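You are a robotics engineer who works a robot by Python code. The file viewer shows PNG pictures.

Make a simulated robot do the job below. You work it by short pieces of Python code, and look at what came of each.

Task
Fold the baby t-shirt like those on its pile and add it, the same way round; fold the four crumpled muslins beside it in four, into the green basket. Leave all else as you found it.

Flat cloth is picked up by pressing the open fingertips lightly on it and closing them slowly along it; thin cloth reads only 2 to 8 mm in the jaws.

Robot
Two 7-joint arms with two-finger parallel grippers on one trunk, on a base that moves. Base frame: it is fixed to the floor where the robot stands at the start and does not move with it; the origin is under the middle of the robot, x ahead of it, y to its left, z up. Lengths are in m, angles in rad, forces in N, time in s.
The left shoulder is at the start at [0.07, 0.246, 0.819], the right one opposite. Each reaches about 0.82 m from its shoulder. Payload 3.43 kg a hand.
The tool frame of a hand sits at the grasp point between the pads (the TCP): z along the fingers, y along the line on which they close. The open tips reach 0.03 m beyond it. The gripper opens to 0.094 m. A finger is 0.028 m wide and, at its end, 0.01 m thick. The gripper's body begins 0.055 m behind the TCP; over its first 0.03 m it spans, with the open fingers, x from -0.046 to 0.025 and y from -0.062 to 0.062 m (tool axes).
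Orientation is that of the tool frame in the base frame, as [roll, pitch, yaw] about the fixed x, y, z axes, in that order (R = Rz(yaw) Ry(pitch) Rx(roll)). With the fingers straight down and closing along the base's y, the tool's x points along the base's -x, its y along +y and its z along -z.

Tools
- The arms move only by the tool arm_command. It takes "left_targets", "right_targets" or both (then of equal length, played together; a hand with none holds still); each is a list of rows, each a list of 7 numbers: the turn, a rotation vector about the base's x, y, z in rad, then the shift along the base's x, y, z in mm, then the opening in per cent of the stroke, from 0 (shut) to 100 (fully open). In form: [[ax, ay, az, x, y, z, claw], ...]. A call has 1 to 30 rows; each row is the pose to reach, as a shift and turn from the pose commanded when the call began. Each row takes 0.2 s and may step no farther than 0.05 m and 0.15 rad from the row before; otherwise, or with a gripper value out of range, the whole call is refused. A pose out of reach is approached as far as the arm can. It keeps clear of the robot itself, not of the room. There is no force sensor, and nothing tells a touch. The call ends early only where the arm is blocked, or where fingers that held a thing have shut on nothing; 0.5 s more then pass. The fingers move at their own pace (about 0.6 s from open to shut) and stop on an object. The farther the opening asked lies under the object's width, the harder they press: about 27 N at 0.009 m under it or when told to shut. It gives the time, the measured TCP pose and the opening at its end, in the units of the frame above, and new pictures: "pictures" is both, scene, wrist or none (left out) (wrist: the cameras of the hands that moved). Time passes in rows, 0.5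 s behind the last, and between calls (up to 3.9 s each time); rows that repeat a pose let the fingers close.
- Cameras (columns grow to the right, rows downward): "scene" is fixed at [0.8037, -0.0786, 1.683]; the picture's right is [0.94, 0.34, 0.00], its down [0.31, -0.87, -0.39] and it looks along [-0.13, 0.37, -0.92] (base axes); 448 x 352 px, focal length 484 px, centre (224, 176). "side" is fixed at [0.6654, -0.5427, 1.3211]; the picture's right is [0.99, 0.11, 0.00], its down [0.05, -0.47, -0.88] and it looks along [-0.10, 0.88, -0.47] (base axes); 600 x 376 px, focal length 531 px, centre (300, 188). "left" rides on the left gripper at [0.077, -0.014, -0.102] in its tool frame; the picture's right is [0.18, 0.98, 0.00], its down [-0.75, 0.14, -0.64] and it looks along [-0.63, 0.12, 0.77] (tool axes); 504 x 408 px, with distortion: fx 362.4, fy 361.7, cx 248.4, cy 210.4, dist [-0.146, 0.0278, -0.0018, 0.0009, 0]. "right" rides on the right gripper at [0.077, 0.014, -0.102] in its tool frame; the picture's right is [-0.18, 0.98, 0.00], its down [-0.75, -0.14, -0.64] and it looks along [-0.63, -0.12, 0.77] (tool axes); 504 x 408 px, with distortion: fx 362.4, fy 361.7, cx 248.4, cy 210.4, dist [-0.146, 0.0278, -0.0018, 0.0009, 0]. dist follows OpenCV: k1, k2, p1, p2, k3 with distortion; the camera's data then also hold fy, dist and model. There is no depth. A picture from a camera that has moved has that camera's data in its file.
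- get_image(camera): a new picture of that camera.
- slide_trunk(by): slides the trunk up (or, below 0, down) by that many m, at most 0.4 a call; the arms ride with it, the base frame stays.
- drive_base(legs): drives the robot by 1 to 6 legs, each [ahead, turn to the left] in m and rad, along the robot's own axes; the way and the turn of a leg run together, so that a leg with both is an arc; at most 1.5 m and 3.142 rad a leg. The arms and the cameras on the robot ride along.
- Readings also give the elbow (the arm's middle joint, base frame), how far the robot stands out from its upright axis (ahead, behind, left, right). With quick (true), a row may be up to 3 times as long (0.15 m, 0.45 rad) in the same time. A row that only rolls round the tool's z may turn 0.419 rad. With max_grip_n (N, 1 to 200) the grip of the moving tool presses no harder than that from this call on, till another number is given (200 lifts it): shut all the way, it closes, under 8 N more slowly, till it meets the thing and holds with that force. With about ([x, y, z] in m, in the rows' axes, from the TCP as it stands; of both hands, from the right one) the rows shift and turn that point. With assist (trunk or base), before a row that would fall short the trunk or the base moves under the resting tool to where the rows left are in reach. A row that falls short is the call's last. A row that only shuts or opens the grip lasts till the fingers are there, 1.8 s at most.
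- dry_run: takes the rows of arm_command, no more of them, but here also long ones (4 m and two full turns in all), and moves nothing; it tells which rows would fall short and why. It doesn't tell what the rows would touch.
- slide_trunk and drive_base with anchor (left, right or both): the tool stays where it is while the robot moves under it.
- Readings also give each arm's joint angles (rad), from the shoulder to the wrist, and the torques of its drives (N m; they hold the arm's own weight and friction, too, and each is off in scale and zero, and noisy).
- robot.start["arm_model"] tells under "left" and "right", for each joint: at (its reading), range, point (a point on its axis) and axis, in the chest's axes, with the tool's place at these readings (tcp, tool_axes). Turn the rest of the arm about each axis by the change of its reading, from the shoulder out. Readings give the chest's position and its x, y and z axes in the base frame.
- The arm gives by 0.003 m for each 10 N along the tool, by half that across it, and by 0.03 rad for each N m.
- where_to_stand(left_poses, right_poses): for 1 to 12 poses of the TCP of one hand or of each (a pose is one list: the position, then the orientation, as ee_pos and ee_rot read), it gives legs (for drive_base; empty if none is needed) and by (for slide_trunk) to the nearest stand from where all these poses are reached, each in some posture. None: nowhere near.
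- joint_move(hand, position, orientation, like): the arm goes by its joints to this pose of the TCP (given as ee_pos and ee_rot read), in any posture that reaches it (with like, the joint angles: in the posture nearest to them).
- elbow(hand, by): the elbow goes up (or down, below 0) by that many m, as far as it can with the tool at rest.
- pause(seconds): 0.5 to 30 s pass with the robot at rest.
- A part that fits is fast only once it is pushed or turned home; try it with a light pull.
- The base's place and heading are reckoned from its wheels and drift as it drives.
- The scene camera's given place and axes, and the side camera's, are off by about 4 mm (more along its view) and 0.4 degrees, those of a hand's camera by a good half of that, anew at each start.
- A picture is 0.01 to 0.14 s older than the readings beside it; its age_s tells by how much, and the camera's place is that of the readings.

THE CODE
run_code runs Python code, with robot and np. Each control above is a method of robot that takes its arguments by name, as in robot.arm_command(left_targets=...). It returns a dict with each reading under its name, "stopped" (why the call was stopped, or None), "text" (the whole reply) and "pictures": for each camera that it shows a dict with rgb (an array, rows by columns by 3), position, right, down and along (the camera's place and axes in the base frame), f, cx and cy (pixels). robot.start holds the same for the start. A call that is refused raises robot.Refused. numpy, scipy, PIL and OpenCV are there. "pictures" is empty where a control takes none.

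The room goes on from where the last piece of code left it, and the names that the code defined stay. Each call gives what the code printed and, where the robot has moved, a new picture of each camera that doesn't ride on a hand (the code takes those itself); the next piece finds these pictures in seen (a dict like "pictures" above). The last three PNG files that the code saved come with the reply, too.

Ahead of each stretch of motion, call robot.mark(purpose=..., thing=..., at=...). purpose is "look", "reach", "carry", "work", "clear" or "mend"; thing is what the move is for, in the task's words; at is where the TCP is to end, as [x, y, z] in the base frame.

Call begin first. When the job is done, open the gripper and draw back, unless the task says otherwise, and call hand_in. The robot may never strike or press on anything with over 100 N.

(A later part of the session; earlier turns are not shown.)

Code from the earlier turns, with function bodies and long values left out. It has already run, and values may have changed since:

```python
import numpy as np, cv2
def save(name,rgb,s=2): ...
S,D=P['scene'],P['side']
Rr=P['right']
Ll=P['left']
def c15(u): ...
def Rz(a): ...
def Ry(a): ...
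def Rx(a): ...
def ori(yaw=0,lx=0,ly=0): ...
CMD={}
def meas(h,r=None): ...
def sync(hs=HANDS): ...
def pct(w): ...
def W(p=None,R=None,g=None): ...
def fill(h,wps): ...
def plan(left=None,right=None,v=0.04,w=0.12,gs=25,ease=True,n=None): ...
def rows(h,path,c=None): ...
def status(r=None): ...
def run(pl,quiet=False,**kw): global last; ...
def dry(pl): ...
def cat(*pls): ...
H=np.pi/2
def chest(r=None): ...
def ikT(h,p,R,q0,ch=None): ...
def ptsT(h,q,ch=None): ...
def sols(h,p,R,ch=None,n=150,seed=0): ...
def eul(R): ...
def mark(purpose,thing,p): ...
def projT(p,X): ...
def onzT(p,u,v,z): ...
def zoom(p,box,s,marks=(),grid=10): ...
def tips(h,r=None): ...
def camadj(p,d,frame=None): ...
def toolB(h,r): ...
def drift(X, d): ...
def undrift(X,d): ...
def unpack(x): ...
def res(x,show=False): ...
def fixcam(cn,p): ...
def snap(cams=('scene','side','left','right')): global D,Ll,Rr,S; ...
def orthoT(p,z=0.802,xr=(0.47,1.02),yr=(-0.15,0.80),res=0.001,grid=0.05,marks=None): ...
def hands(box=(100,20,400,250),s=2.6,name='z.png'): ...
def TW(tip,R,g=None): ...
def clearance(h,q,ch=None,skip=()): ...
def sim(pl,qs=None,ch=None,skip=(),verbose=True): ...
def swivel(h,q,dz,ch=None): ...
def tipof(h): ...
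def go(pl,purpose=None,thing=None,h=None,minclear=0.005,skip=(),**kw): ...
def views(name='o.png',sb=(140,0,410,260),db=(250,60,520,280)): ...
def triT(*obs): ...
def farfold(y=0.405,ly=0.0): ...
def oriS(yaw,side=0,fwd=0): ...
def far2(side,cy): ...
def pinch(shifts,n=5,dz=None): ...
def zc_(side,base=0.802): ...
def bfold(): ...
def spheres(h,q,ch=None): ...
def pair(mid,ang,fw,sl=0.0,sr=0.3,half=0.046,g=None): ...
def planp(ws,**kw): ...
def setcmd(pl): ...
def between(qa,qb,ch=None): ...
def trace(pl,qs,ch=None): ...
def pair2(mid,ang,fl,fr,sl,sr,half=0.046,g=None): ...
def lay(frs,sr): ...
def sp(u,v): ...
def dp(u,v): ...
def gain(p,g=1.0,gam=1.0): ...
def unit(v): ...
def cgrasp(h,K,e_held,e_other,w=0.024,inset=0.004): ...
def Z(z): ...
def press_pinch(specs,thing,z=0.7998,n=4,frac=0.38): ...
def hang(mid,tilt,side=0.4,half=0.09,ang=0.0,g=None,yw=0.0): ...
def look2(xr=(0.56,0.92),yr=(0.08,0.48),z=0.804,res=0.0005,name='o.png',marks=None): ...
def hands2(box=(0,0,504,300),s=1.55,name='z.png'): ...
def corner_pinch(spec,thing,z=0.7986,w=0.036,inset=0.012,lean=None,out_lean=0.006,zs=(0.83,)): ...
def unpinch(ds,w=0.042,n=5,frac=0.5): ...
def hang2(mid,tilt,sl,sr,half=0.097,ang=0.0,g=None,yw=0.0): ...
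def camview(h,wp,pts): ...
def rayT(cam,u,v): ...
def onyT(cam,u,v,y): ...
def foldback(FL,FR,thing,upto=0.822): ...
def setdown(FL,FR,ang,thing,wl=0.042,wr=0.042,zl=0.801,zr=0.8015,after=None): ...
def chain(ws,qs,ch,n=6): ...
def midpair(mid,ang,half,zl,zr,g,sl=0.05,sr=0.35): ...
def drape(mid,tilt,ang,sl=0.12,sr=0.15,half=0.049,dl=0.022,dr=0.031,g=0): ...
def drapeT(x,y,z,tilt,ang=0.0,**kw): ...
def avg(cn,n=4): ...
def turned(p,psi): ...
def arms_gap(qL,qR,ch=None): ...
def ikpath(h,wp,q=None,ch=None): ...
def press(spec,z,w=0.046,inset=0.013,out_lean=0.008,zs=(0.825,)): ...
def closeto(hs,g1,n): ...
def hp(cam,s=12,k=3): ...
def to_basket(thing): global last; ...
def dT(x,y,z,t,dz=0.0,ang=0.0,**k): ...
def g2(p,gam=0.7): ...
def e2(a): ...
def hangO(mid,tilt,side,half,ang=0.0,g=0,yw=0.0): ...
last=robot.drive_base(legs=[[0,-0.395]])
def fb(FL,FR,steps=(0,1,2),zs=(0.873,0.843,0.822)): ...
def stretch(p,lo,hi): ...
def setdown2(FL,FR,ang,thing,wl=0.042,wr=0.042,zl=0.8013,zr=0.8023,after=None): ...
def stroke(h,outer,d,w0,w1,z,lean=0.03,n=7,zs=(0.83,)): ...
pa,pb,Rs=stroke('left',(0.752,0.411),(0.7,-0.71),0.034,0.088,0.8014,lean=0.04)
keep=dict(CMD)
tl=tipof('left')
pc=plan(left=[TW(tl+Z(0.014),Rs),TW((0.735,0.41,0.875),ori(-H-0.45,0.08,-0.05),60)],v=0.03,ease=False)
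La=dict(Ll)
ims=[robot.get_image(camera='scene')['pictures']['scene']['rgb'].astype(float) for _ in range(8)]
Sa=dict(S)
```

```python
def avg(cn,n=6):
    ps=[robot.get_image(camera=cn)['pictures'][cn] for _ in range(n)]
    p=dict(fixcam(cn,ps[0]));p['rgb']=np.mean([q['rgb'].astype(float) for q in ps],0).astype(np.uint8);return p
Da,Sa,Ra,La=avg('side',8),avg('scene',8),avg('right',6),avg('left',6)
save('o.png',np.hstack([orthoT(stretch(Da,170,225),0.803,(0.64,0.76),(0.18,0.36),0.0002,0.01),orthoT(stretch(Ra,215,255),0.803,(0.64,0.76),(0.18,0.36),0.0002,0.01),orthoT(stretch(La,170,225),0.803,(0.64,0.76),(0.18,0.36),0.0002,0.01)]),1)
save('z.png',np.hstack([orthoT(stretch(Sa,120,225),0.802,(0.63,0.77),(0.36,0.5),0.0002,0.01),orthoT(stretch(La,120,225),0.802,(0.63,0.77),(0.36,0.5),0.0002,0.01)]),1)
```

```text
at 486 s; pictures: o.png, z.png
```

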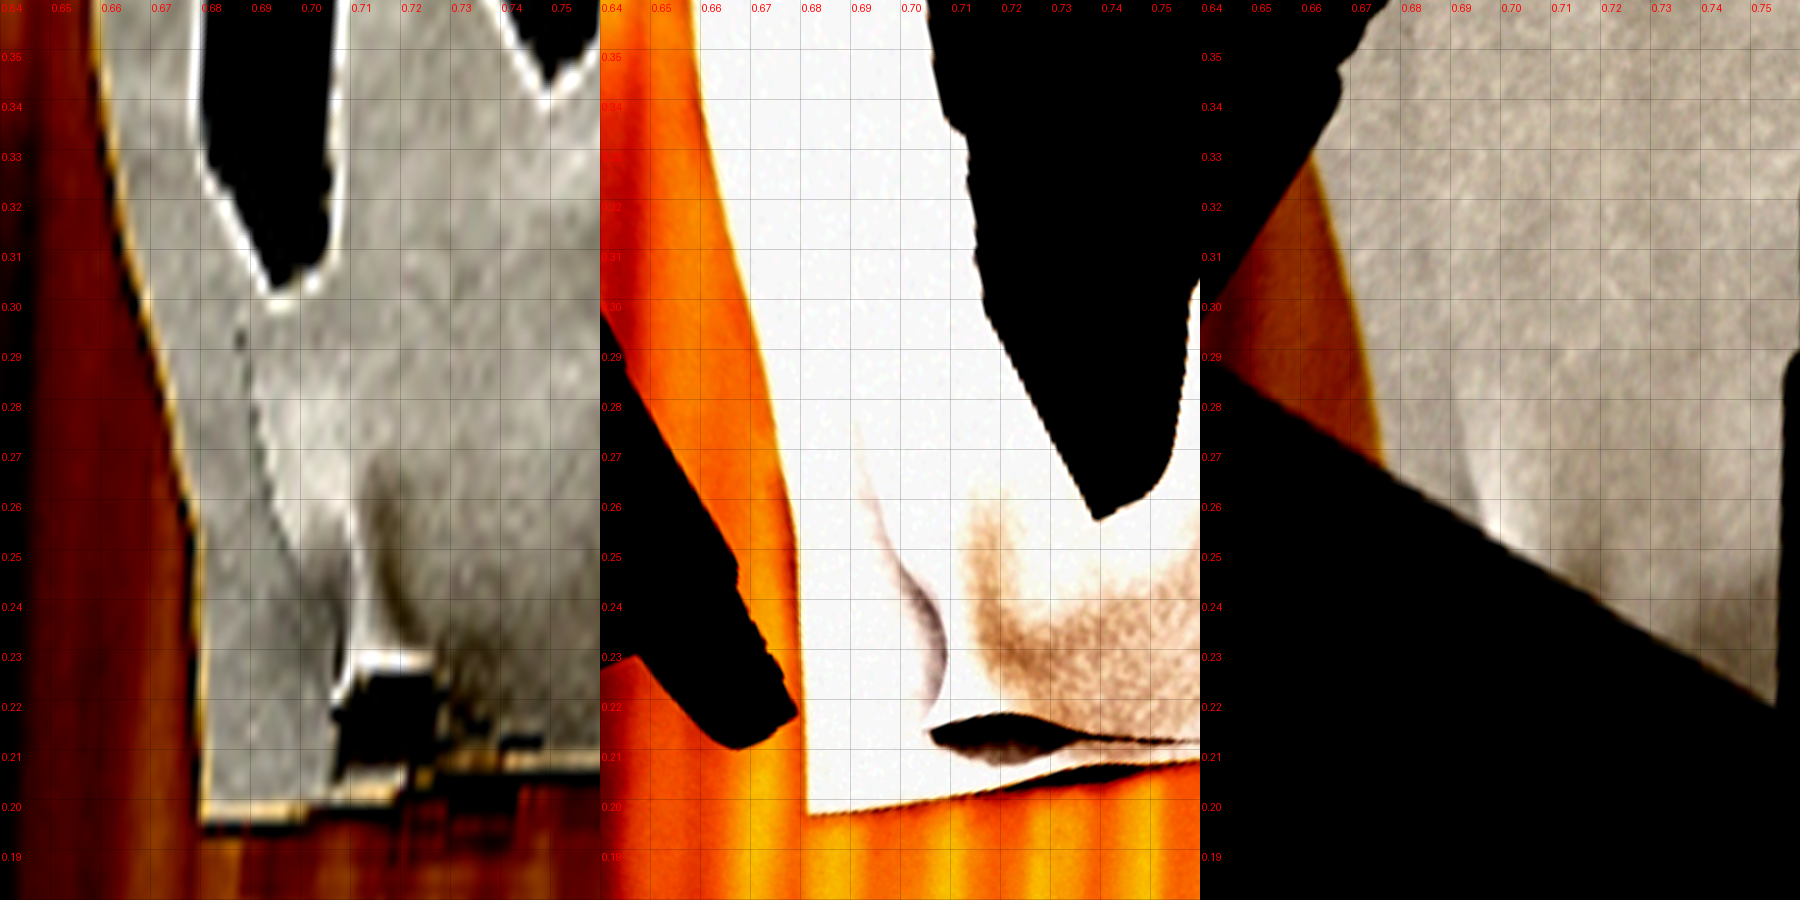

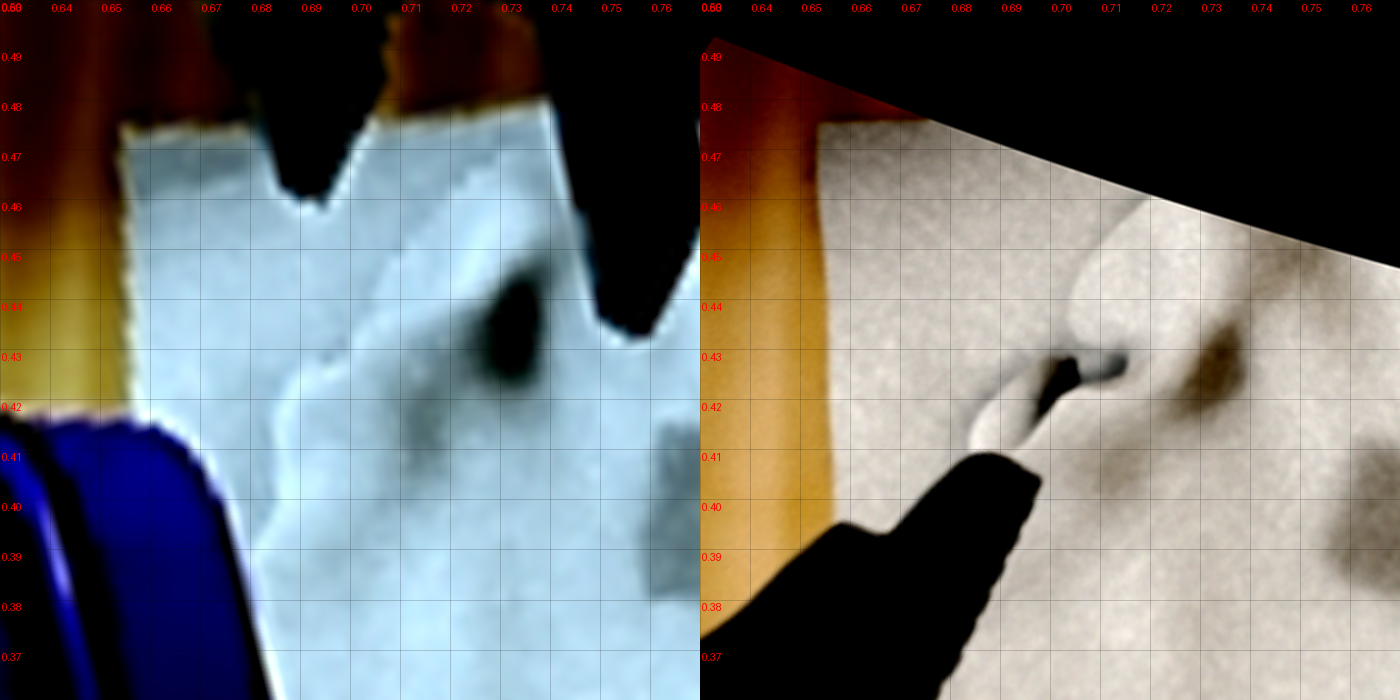

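```python
dRt=unit([-0.08,0.997,0]);wr=0.037
cR=np.array([0.6832,0.2265,0]);yR=H+np.arctan2(dRt[1],dRt[0]);RRc=ori(yR,0.0,-0.008);gr=wr/0.00094
cl,dl_,yl=cgrasp('left',(0.6535,0.4755),unit([0.04,-1,0])[:2],unit([1,0.03,0])[:2],w=0.038,inset=0.011);RLc=ori(yl,*(-0.008*dl_[:2]));gl=0.038/0.00094
print(cl,dl_,yl,RRc[:,2])
p1=plan(left=[TW(cl+[0.01,-0.012,0.855],RLc,gl),TW(cl+[0,-0.012,0.835],RLc,gl)],right=[TW(cR+Z(0.83),RRc,gr),TW(cR+Z(0.807),RRc,gr)],v=0.025)
keep=dict(CMD);setcmd(p1)
p2=plan(left=[TW(cl+[0,-0.012,0.832],RLc,gl)],right=[TW(cR+Z(0.7984),RRc)],v=0.005,ease=False);CMD.update(keep)
go(cat(p1,p2),'mend','white muslin',h='right')
snap();Ra=avg('right',4)
save('z.png',np.hstack([zoom(stretch(Ll,60,255),(60,0,440,300),2.3,grid=20),zoom(stretch(Ra,100,255),(60,0,440,300),2.3,grid=20)]),1)
save('o.png',orthoT(hp(Ra),0.802,(0.65,0.74),(0.17,0.29),0.00015,0.01),1)
```

```text
[0.67544221 0.45504177 0.        ] [ 0.73140707 -0.68194112  0.        ] -2.321209644202261 [ 0.         -0.00799991 -0.999968  ]
left end q [ 2.16  0.65  0.92  2.09 -0.89 -1.34 -0.73] max ik err 0.0001 elbow [0.54 0.72 1.19] clear (0.031, 'shelf', 'wrist', 3)
right end q [ 1.4   0.69  1.61  2.01 -1.1  -1.91 -1.27] max ik err 0.0002 elbow [ 0.58 -0.09  1.02] clear (0.066, 'pile', 'body', 13)
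between arms (0.089, 'body', 'body', 13)
left T [0.6749 0.443  0.8626] err mm [-0.8  0.1  0.6] rot err 0.003 w 0.039 q [ 2.16  0.65  0.92  2.09 -0.88 -1.34 -0.74] elb [0.54 0.72 1.19]
right T [0.6836 0.227  0.8319] err mm [0.4 0.3 3.5] rot err 0.009 w 0.0371 q [ 1.41  0.69  1.61  2.02 -1.1  -1.9  -1.28] elb [ 0.58 -0.09  1.03]
chest [0.262 0.314 1.065] t 489.5 stopped None
at 489 s; pictures: scene, side, z.png, o.png
```

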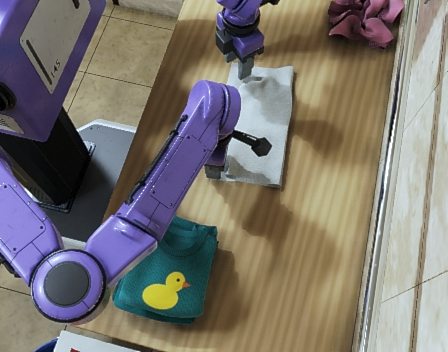

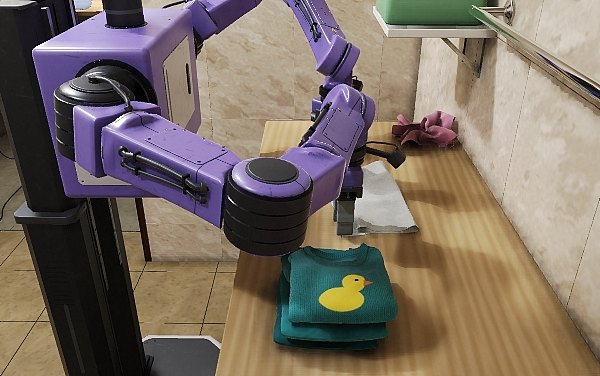

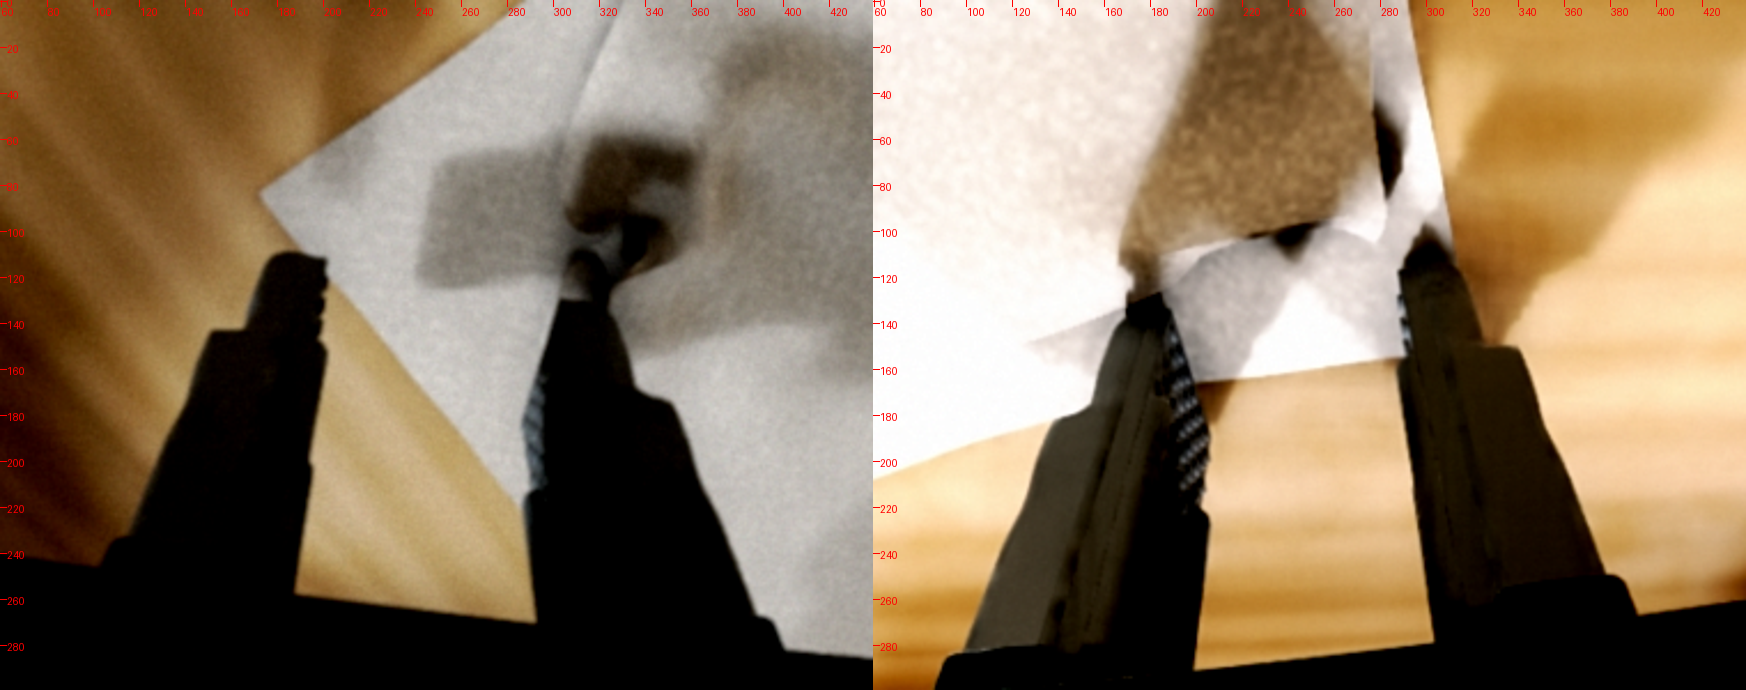

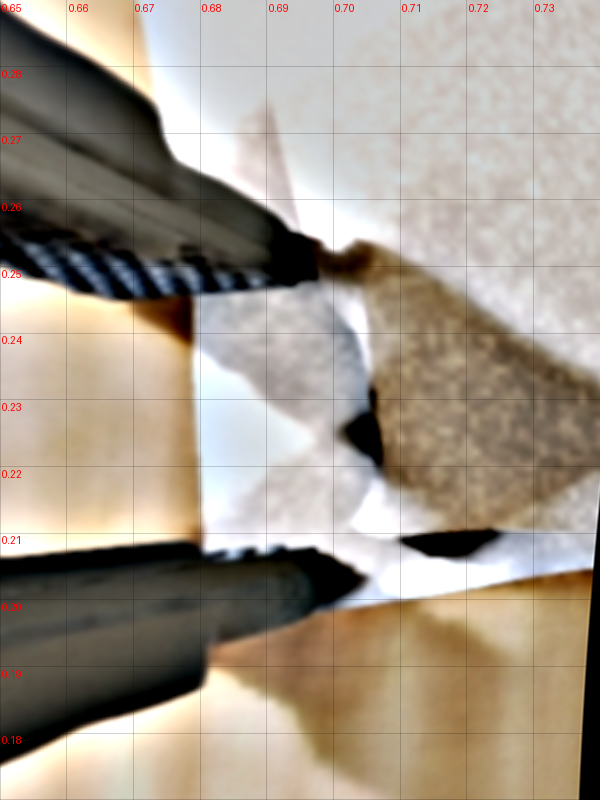

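```python
go(closeto(['right'],0,6),'mend','white muslin',h='right')
snap();Ra=avg('right',3);La=avg('left',3)
save('z.png',np.hstack([zoom(stretch(La,60,255),(60,0,440,300),2.3,grid=20),zoom(stretch(Ra,100,255),(60,0,440,300),2.3,grid=20)]),1)
save('o.png',orthoT(hp(La),0.802,(0.63,0.74),(0.38,0.49),0.00015,0.01),1)
```

```text
right end q [ 1.41  0.69  1.6   2.01 -1.1  -1.9  -1.28] max ik err 0.0 elbow [ 0.58 -0.09  1.03] clear (0.066, 'pile', 'body', 0)
left T [0.6751 0.4434 0.8627] err mm [-0.5  0.5  0.7] rot err 0.003 w 0.039 q [ 2.16  0.65  0.92  2.09 -0.88 -1.34 -0.74] elb [0.54 0.72 1.19]
right T [0.6834 0.2274 0.8318] err mm [0.2 0.7 3.4] rot err 0.009 w 0.0019 q [ 1.42  0.69  1.6   2.02 -1.1  -1.9  -1.28] elb [ 0.58 -0.09  1.03]
chest [0.262 0.315 1.065] t 492.3 stopped None
at 492 s; pictures: scene, side, z.png, o.png
```

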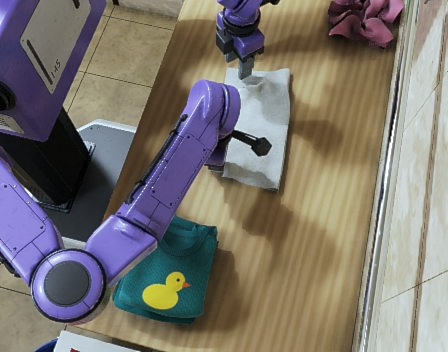

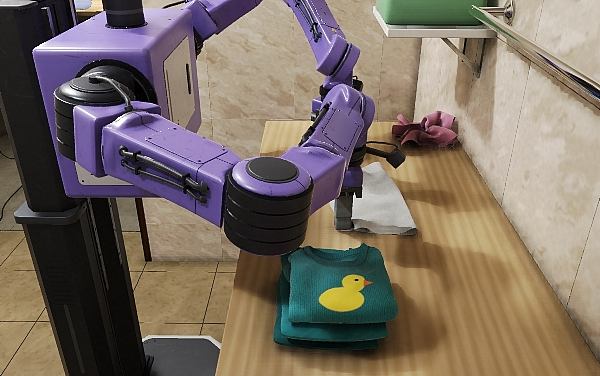

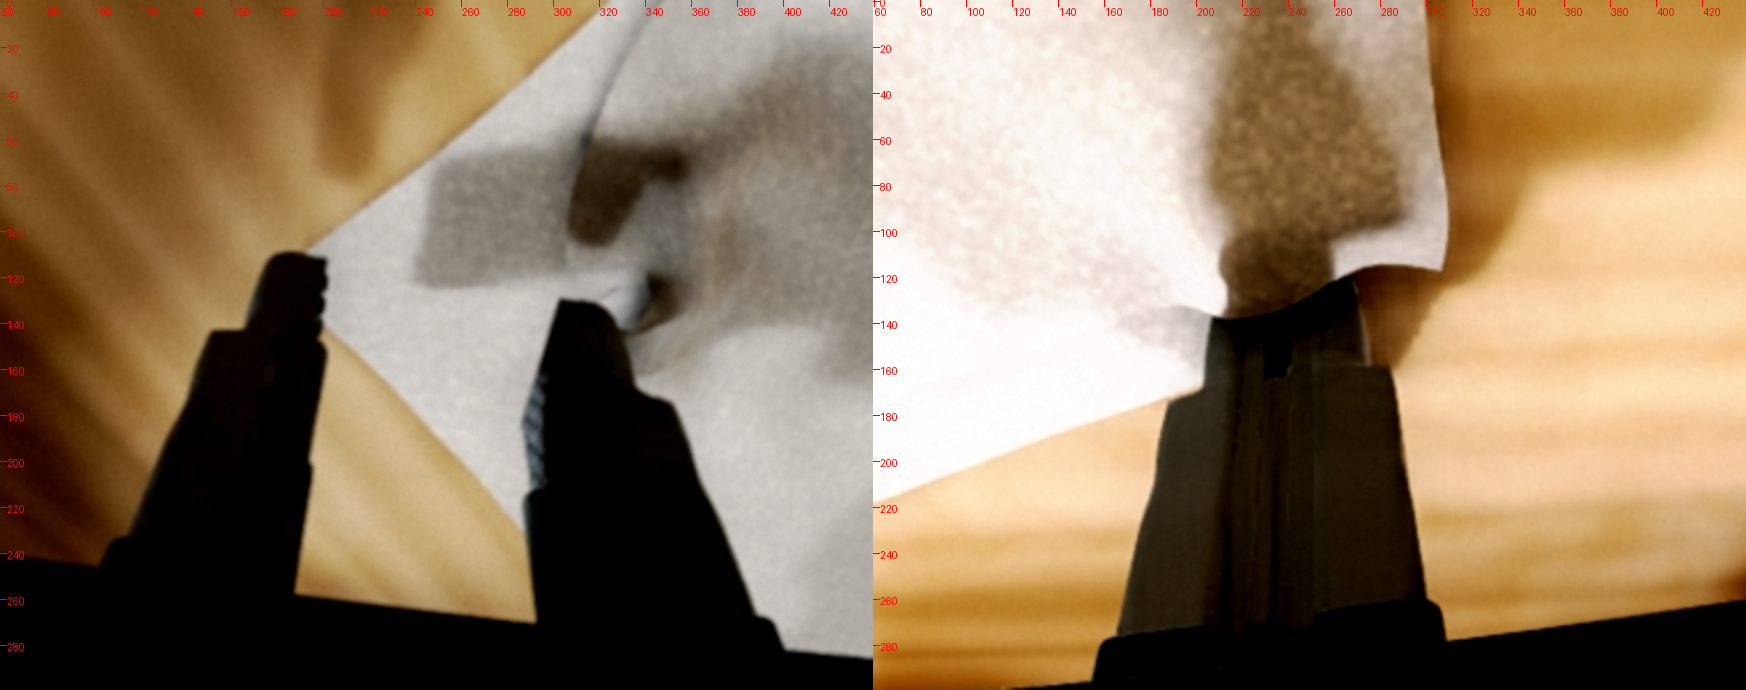

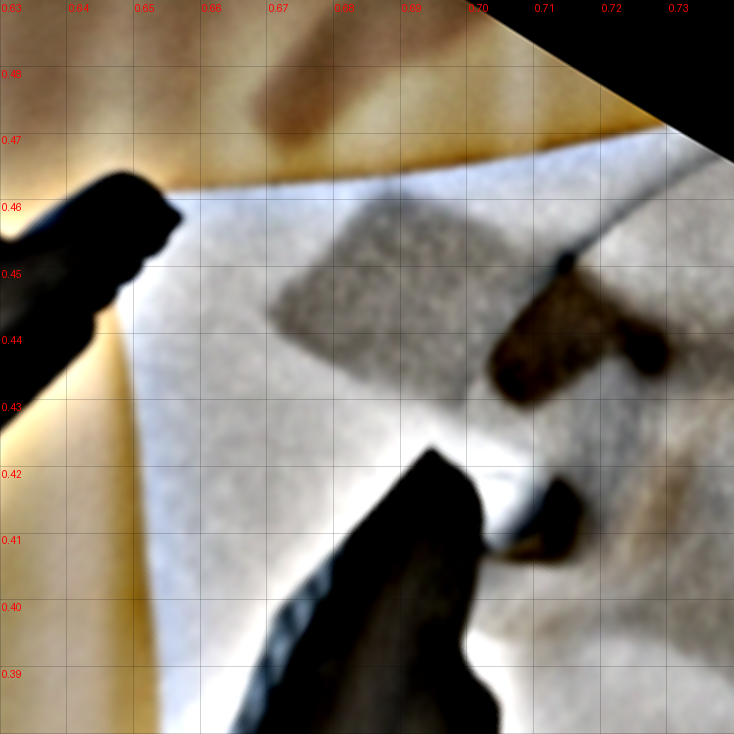

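```python
cl,dl_,yl=cgrasp('left',(0.646,0.4605),unit([0.1,-1,0])[:2],unit([1,0.07,0])[:2],w=0.039,inset=0.012);RLc=ori(yl,*(-0.008*dl_[:2]));gl=0.039/0.00094
print(cl,dl_,yl)
p1=plan(left=[TW(cl+Z(0.82),RLc,gl),TW(cl+Z(0.807),RLc,gl)],v=0.02)
keep=dict(CMD);setcmd(p1)
p2=plan(left=[TW(cl+Z(0.798),RLc)],v=0.005,ease=False);CMD.update(keep)
go(cat(p1,p2),'mend','white muslin',h='left')
snap(('left',));L5=Ll
pl=plan(right=[TW(cR+[-0.002,0.013,0.806],RRc,0)],v=0.01,ease=False)
go(pl,'mend','white muslin',h='right')
go(closeto(['left'],0,6),'mend','white muslin',h='left')
snap()
save('z.png',np.hstack([zoom(stretch(L5,60,255),(60,0,440,300),2.3,grid=20),zoom(stretch(Ll,60,255),(60,0,440,300),2.3,grid=20)]),1)
```

```text
[0.67007993 0.44019219 0.        ] [ 0.76444209 -0.6446924   0.        ] -2.271417163129443
left end q [ 2.1   0.61  0.88  2.09 -0.99 -1.26 -0.66] max ik err 0.0 elbow [0.55 0.71 1.18] clear (0.072, 'shelf', 'wrist', 0)
left T [0.6697 0.4401 0.8308] err mm [-0.6  0.   2.8] rot err 0.004 w 0.039 q [ 2.1   0.62  0.89  2.1  -0.99 -1.27 -0.66] elb [0.55 0.71 1.17]
right T [0.6834 0.2275 0.8318] err mm [0.2 0.8 3.4] rot err 0.006 w 0.0019 q [ 1.42  0.69  1.6   2.01 -1.1  -1.9  -1.28] elb [ 0.58 -0.09  1.03]
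chest [0.262 0.314 1.064] t 493.5 stopped None
right end q [ 1.44  0.64  1.59  2.   -1.07 -1.91 -1.25] max ik err 0.0001 elbow [ 0.58 -0.08  1.03] clear (0.073, 'pile', 'body', 0)
left T [0.6698 0.4401 0.8308] err mm [-0.5  0.   2.8] rot err 0.005 w 0.039 q [ 2.1   0.63  0.89  2.1  -0.99 -1.27 -0.66] elb [0.55 0.71 1.17]
right T [0.681  0.2399 0.8366] err mm [-0.2  0.2  0.6] rot err 0.003 w 0.0019 q [ 1.44  0.65  1.59  2.   -1.07 -1.9  -1.25] elb [ 0.58 -0.08  1.03]
chest [0.262 0.314 1.064] t 494.4 stopped None
left end q [ 2.1   0.62  0.89  2.09 -0.99 -1.27 -0.66] max ik err 0.0 elbow [0.55 0.71 1.17] clear (0.08, 'table', 'body', 0)
left T [0.6702 0.4399 0.8309] err mm [-0.1 -0.1  2.9] rot err 0.007 w 0.0 q [ 2.1   0.63  0.89  2.1  -0.99 -1.26 -0.66] elb [0.55 0.71 1.17]
right T [0.6811 0.2398 0.8367] err mm [-0.1  0.1  0.7] rot err 0.003 w 0.0019 q [ 1.44  0.65  1.59  2.   -1.07 -1.9  -1.25] elb [ 0.58 -0.08  1.03]
chest [0.262 0.314 1.064] t 501.6 stopped None
at 502 s; pictures: scene, side, z.png
```

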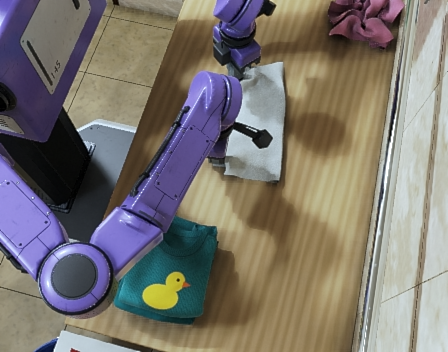

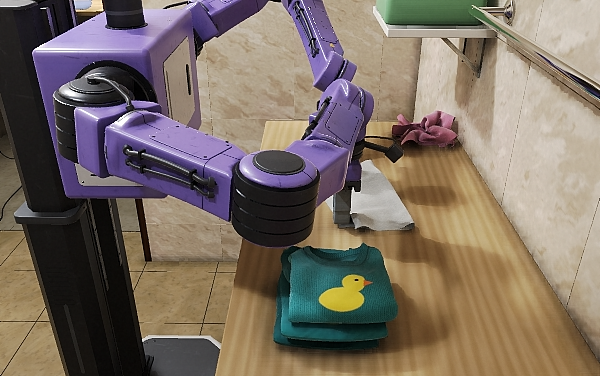

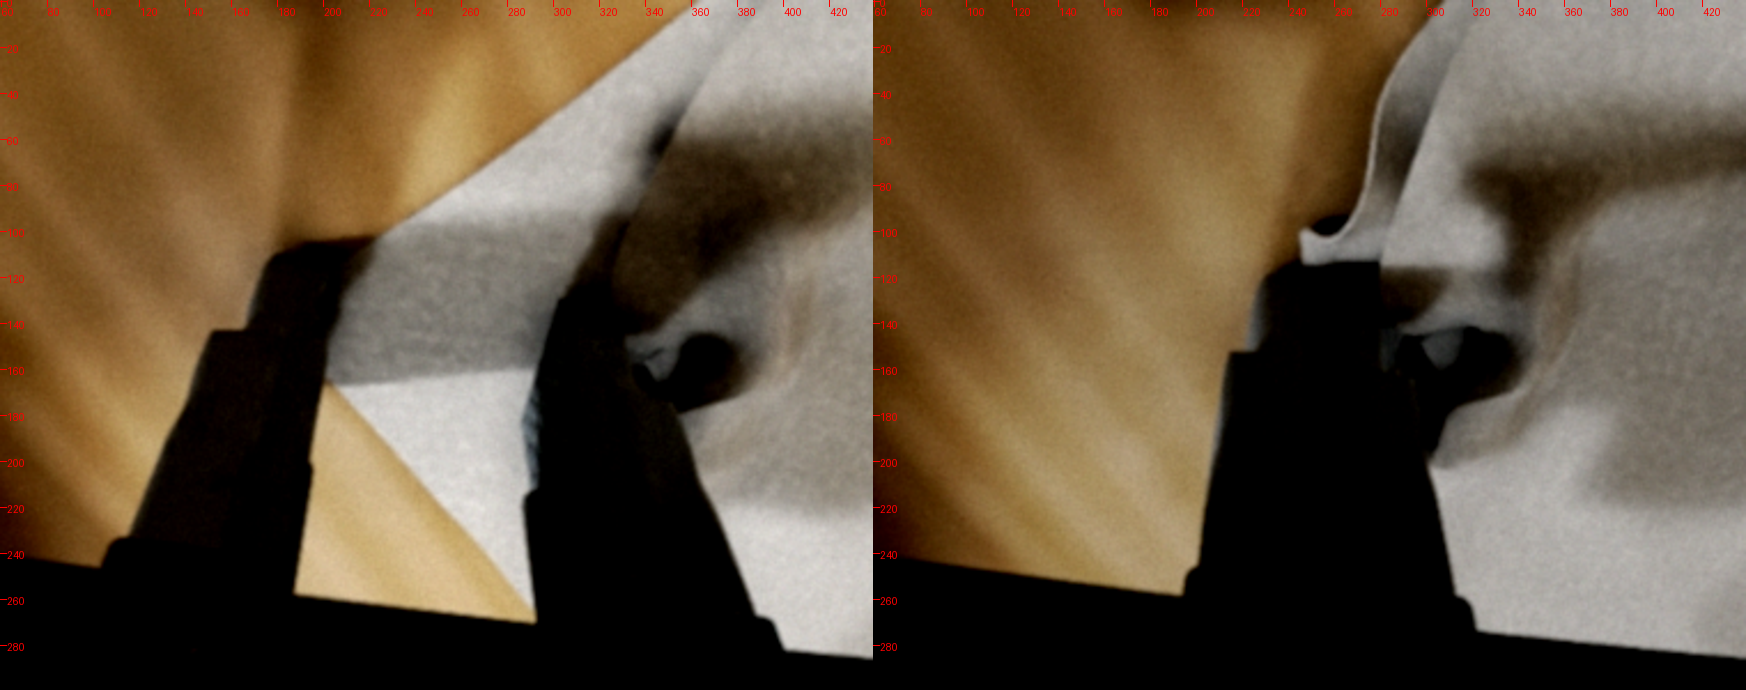

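```python
La=avg('left',6)
save('z.png',np.hstack([zoom(gain(La,1.3,1.6),(180,40,360,220),5,grid=10),zoom(gain(L5,1.3,1.6),(160,40,340,220),5,grid=10)]),1)
print(last['left_grip_width'],last['left_joint torques'])
```

```text
0.0 [8.21, -0.57, 3.8, -2.53, 0.04, -0.39, 0.06]
at 502 s; pictures: z.png
```

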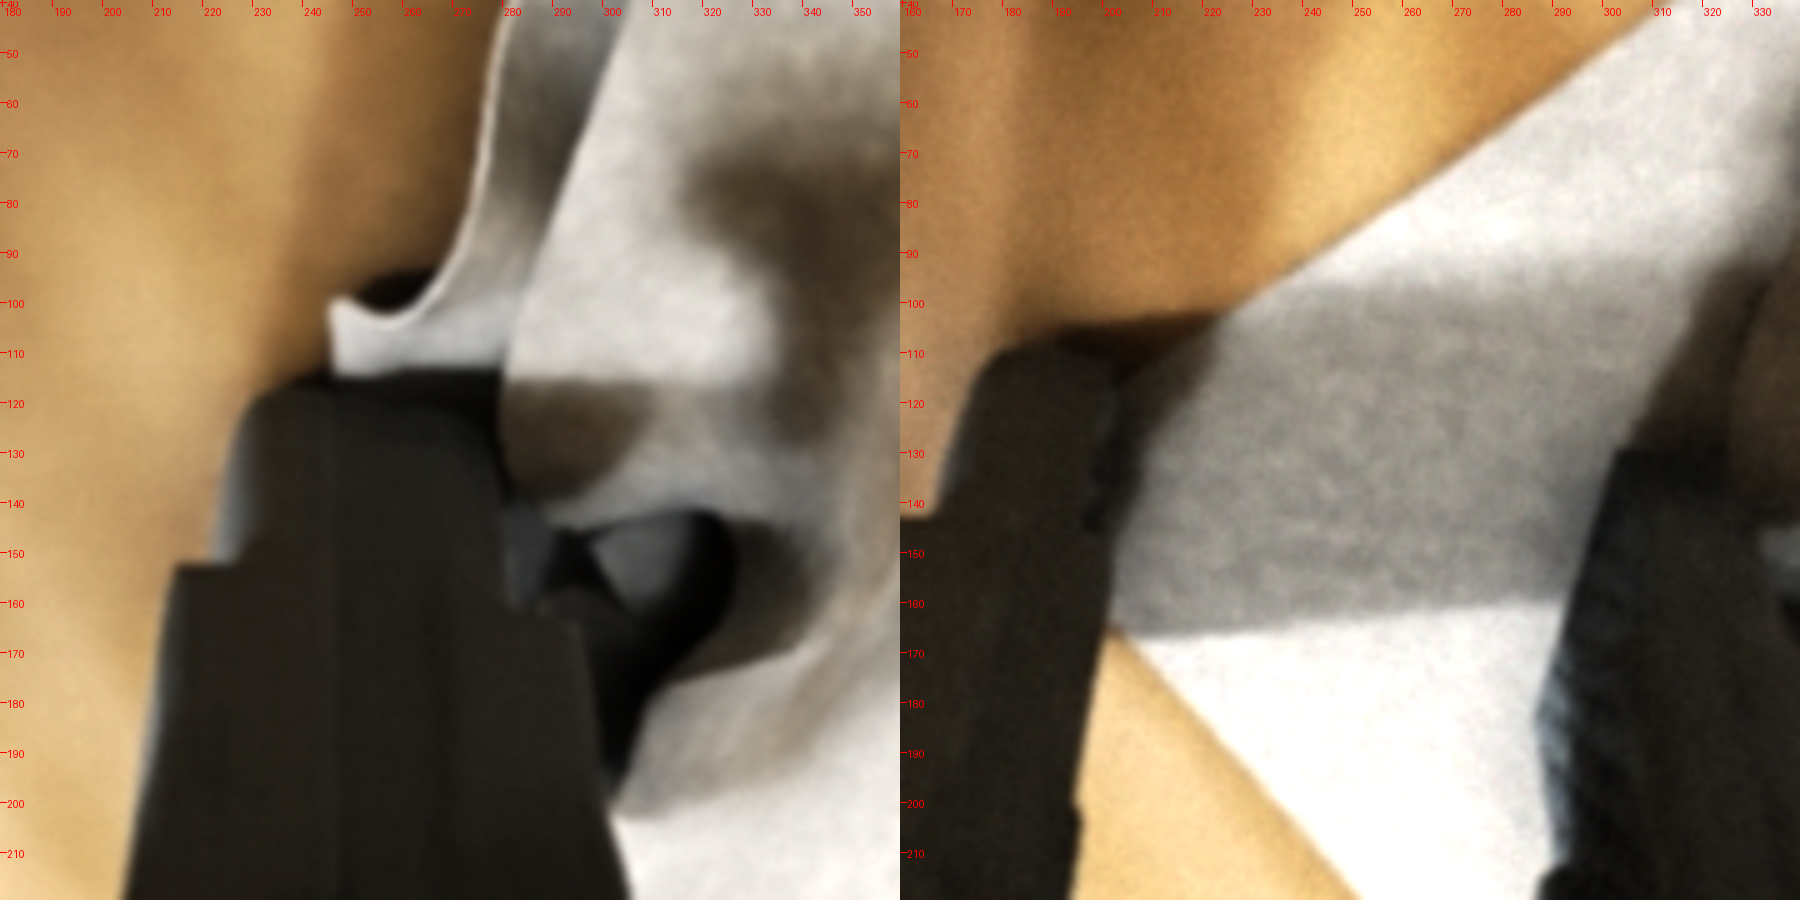

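```python
d2=unit([0.2,-0.98,0]);yl2=-H+np.arctan2(d2[1],d2[0]);RL2=ori(yl2,0,0.008)
p1={'left':[TW(cl+Z(0.7995),RLc,gl*i/3) for i in (1,2,3)]}
keep=dict(CMD);setcmd(p1)
p2=plan(left=[TW(cl+Z(0.812),RLc,gl),TW((0.661,0.434,0.828),RL2,gl)],v=0.02);CMD.update(keep)
go(cat(p1,p2),'mend','white muslin',h='left')
snap();La=avg('left',3)
save('z.png',zoom(gain(La,1.1,1.2),(60,0,440,300),2.3,grid=20),1)
save('o.png',np.hstack([orthoT(hp(La),0.802,(0.61,0.72),(0.38,0.50),0.00015,0.01),orthoT(S,0.802,(0.61,0.72),(0.38,0.50),0.00015,0.01)]),1)
```

```text
left end q [ 2.07  0.68  1.02  2.13 -0.94 -1.42 -1.24] max ik err 0.0002 elbow [0.55 0.73 1.17] clear (0.074, 'shelf', 'wrist', 4)
left T [0.6613 0.4342 0.8582] err mm [0.3 0.4 0.2] rot err 0.002 w 0.039 q [ 2.08  0.68  1.01  2.14 -0.95 -1.41 -1.24] elb [0.55 0.73 1.17]
right T [0.6816 0.2401 0.8365] err mm [0.4 0.4 0.5] rot err 0.003 w 0.0019 q [ 1.44  0.65  1.59  2.   -1.08 -1.9  -1.25] elb [ 0.58 -0.08  1.03]
chest [0.263 0.314 1.065] t 504.4 stopped None
at 504 s; pictures: scene, side, z.png, o.png
```

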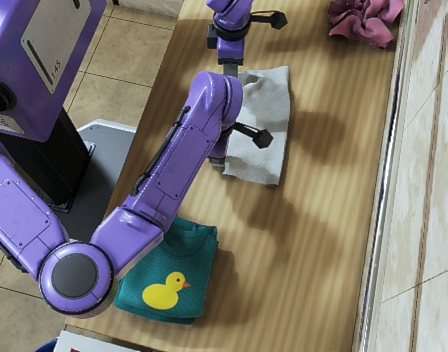

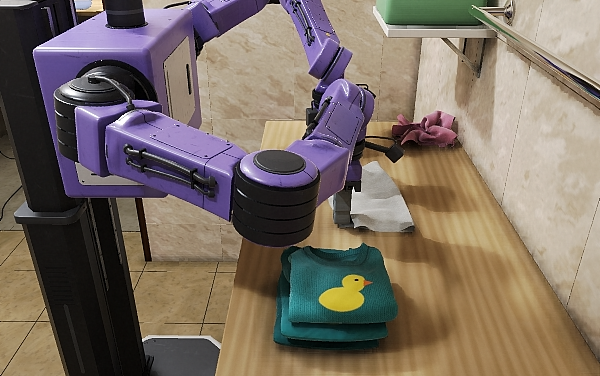

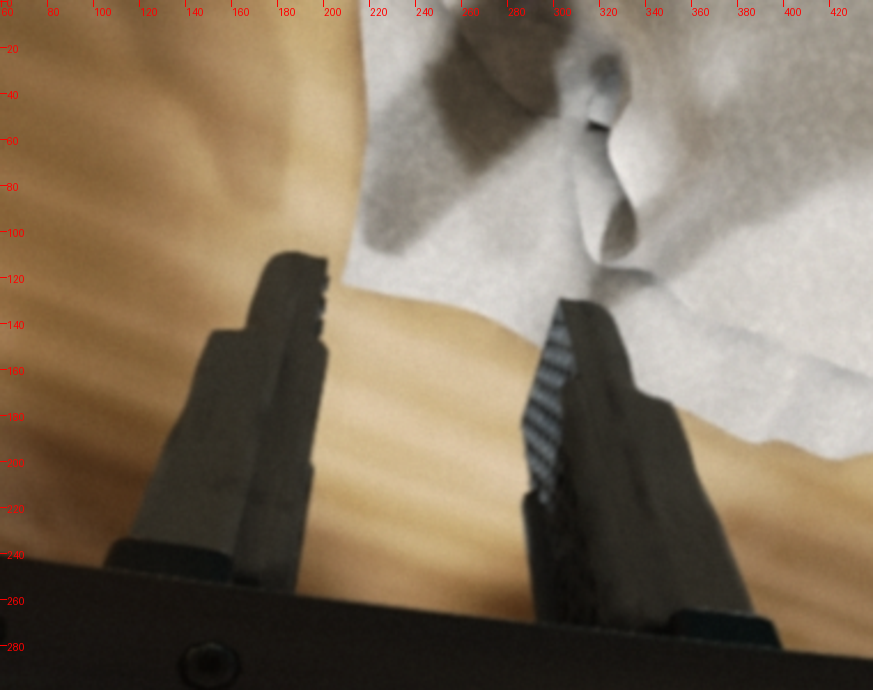

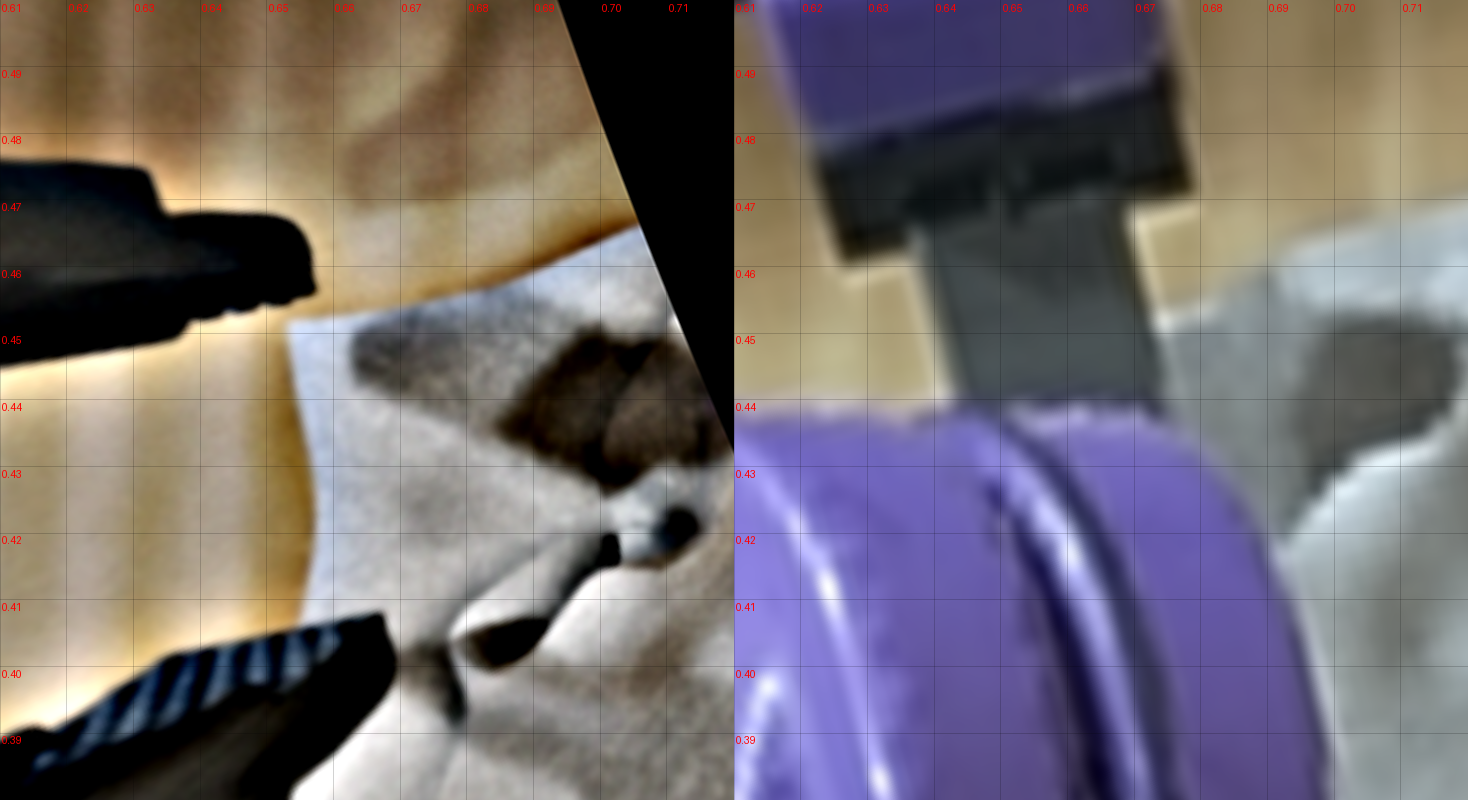

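```python
d2=unit([0.0,-1,0]);yl2=-H+np.arctan2(d2[1],d2[0])+0.04;RL2=ori(yl2,0,0.008);gl=0.038/0.00094
cl=np.array([0.6618,0.4215,0])
p1=plan(left=[TW(cl+Z(0.807),RL2,gl)],v=0.015)
keep=dict(CMD);setcmd(p1)
p2=plan(left=[TW(cl+Z(0.798),RL2)],v=0.005,ease=False);setcmd(p2);p3=closeto(['left'],0,6);CMD.update(keep)
go(cat(p1,p2,p3),'mend','white muslin',h='left')
snap()
save('z.png',np.hstack([zoom(gain(Ll,1.2,1.3),(60,0,440,300),2.3,grid=20),zoom(stretch(Rr,60,255),(60,0,440,300),2.3,grid=20)]),1)
```

```text
left end q [ 1.98  0.63  1.02  2.1  -1.04 -1.37 -1.37] max ik err 0.0 elbow [0.56 0.71 1.15] clear (0.08, 'table', 'body', 3)
left T [0.6619 0.4214 0.8309] err mm [0.1 0.1 2.9] rot err 0.005 w 0.0019 q [ 1.98  0.63  1.03  2.1  -1.03 -1.38 -1.36] elb [0.56 0.71 1.15]
right T [0.6806 0.24   0.8367] err mm [-0.6  0.3  0.7] rot err 0.003 w 0.0019 q [ 1.44  0.65  1.59  2.   -1.08 -1.9  -1.25] elb [ 0.58 -0.08  1.03]
chest [0.262 0.314 1.065] t 508.1 stopped None
at 508 s; pictures: scene, side, z.png
```

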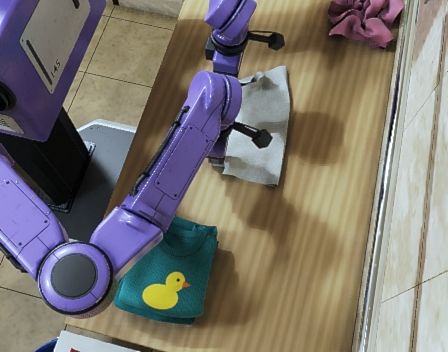

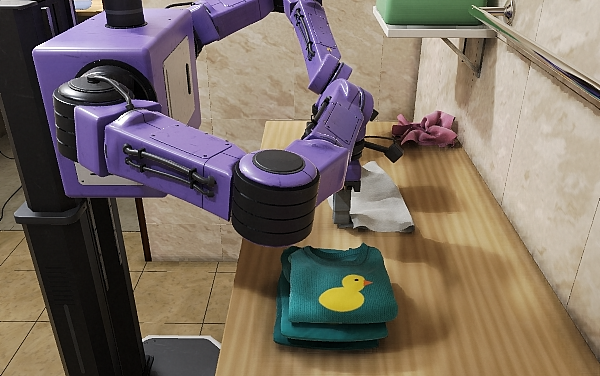

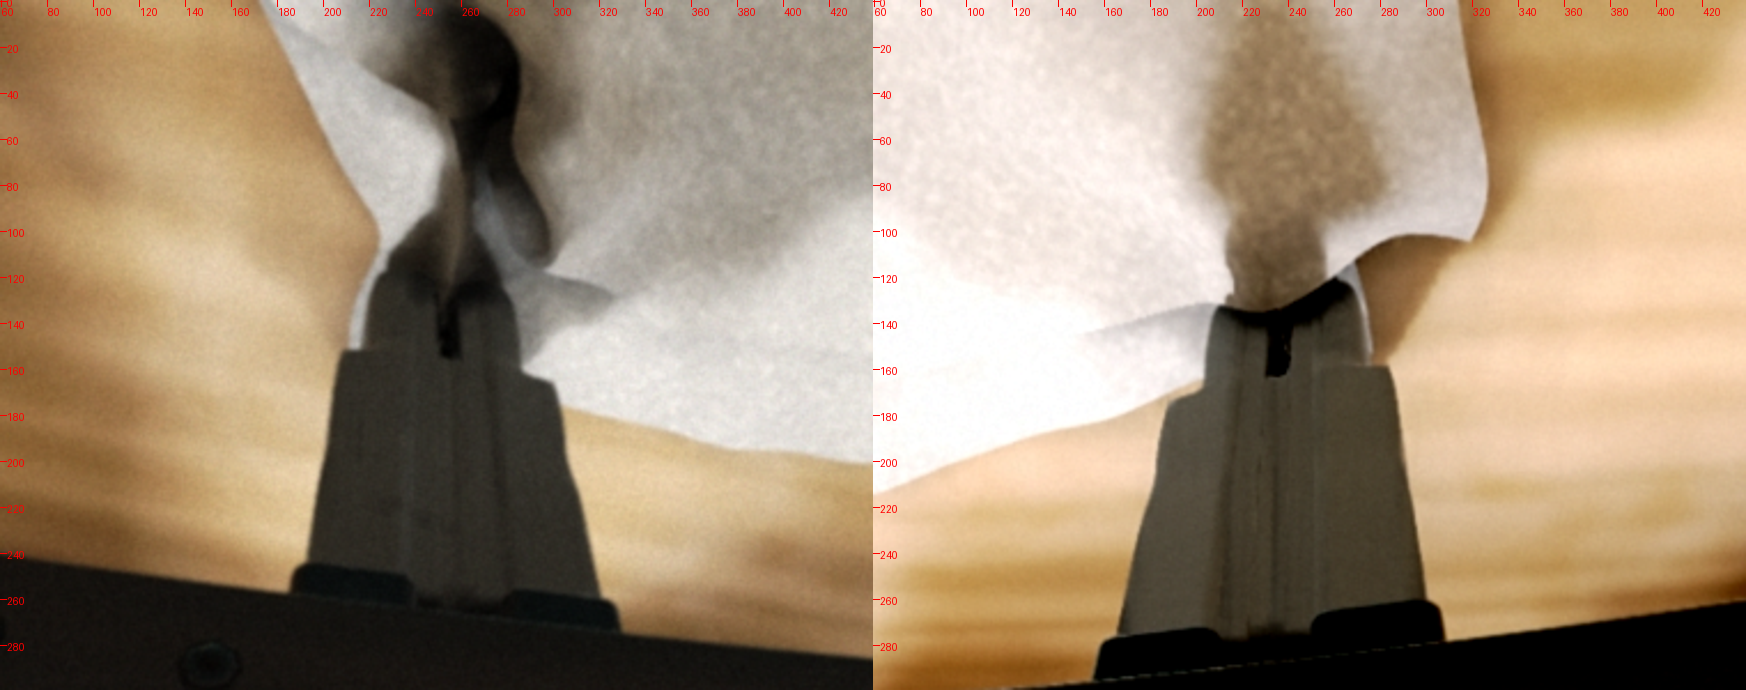

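```python
OFF=dict(l=0.78,r=0.8)
ws=[hangO((0.675,0.327,0.835),0.02,0.03,0.0895,ang=0.09,yw=0.72),hangO((0.685,0.305,0.95),0.2,0.2,0.087,ang=0.04,yw=0.35),hangO((0.665,0.268,1.10),0.35,0.35,0.086,yw=0.0)]
go(planp(ws,v=0.032),'mend','white muslin')
snap();views('o.png',sb=(140,0,410,260),db=(220,0,490,250));hands2(box=(0,0,504,330))
```

```text
left end q [ 2.53  0.74  1.32  2.06 -0.58 -1.41 -0.74] max ik err 0.0 elbow [0.47 0.74 1.25] clear (0.037, 'shelf', 'cam', 4)
right end q [ 1.97  1.07  1.91  2.16 -0.58 -1.89 -0.6 ] max ik err 0.0 elbow [ 0.48 -0.17  1.14] clear (0.081, 'pile', 'body', 0)
between arms (0.054, 'body', 'body', 1)
left T [0.6549 0.3639 1.1268] err mm [-0.5 -0.4  0.3] rot err 0.006 w 0.0019 q [ 2.54  0.74  1.31  2.07 -0.58 -1.4  -0.73] elb [0.47 0.74 1.25]
right T [0.6557 0.1724 1.1266] err mm [0.3 0.7 0.1] rot err 0.006 w 0.0019 q [ 1.97  1.06  1.92  2.16 -0.57 -1.9  -0.59] elb [ 0.49 -0.17  1.14]
chest [0.263 0.314 1.066] t 511.1 stopped None
at 511 s; pictures: scene, side, o.png, z.png
```

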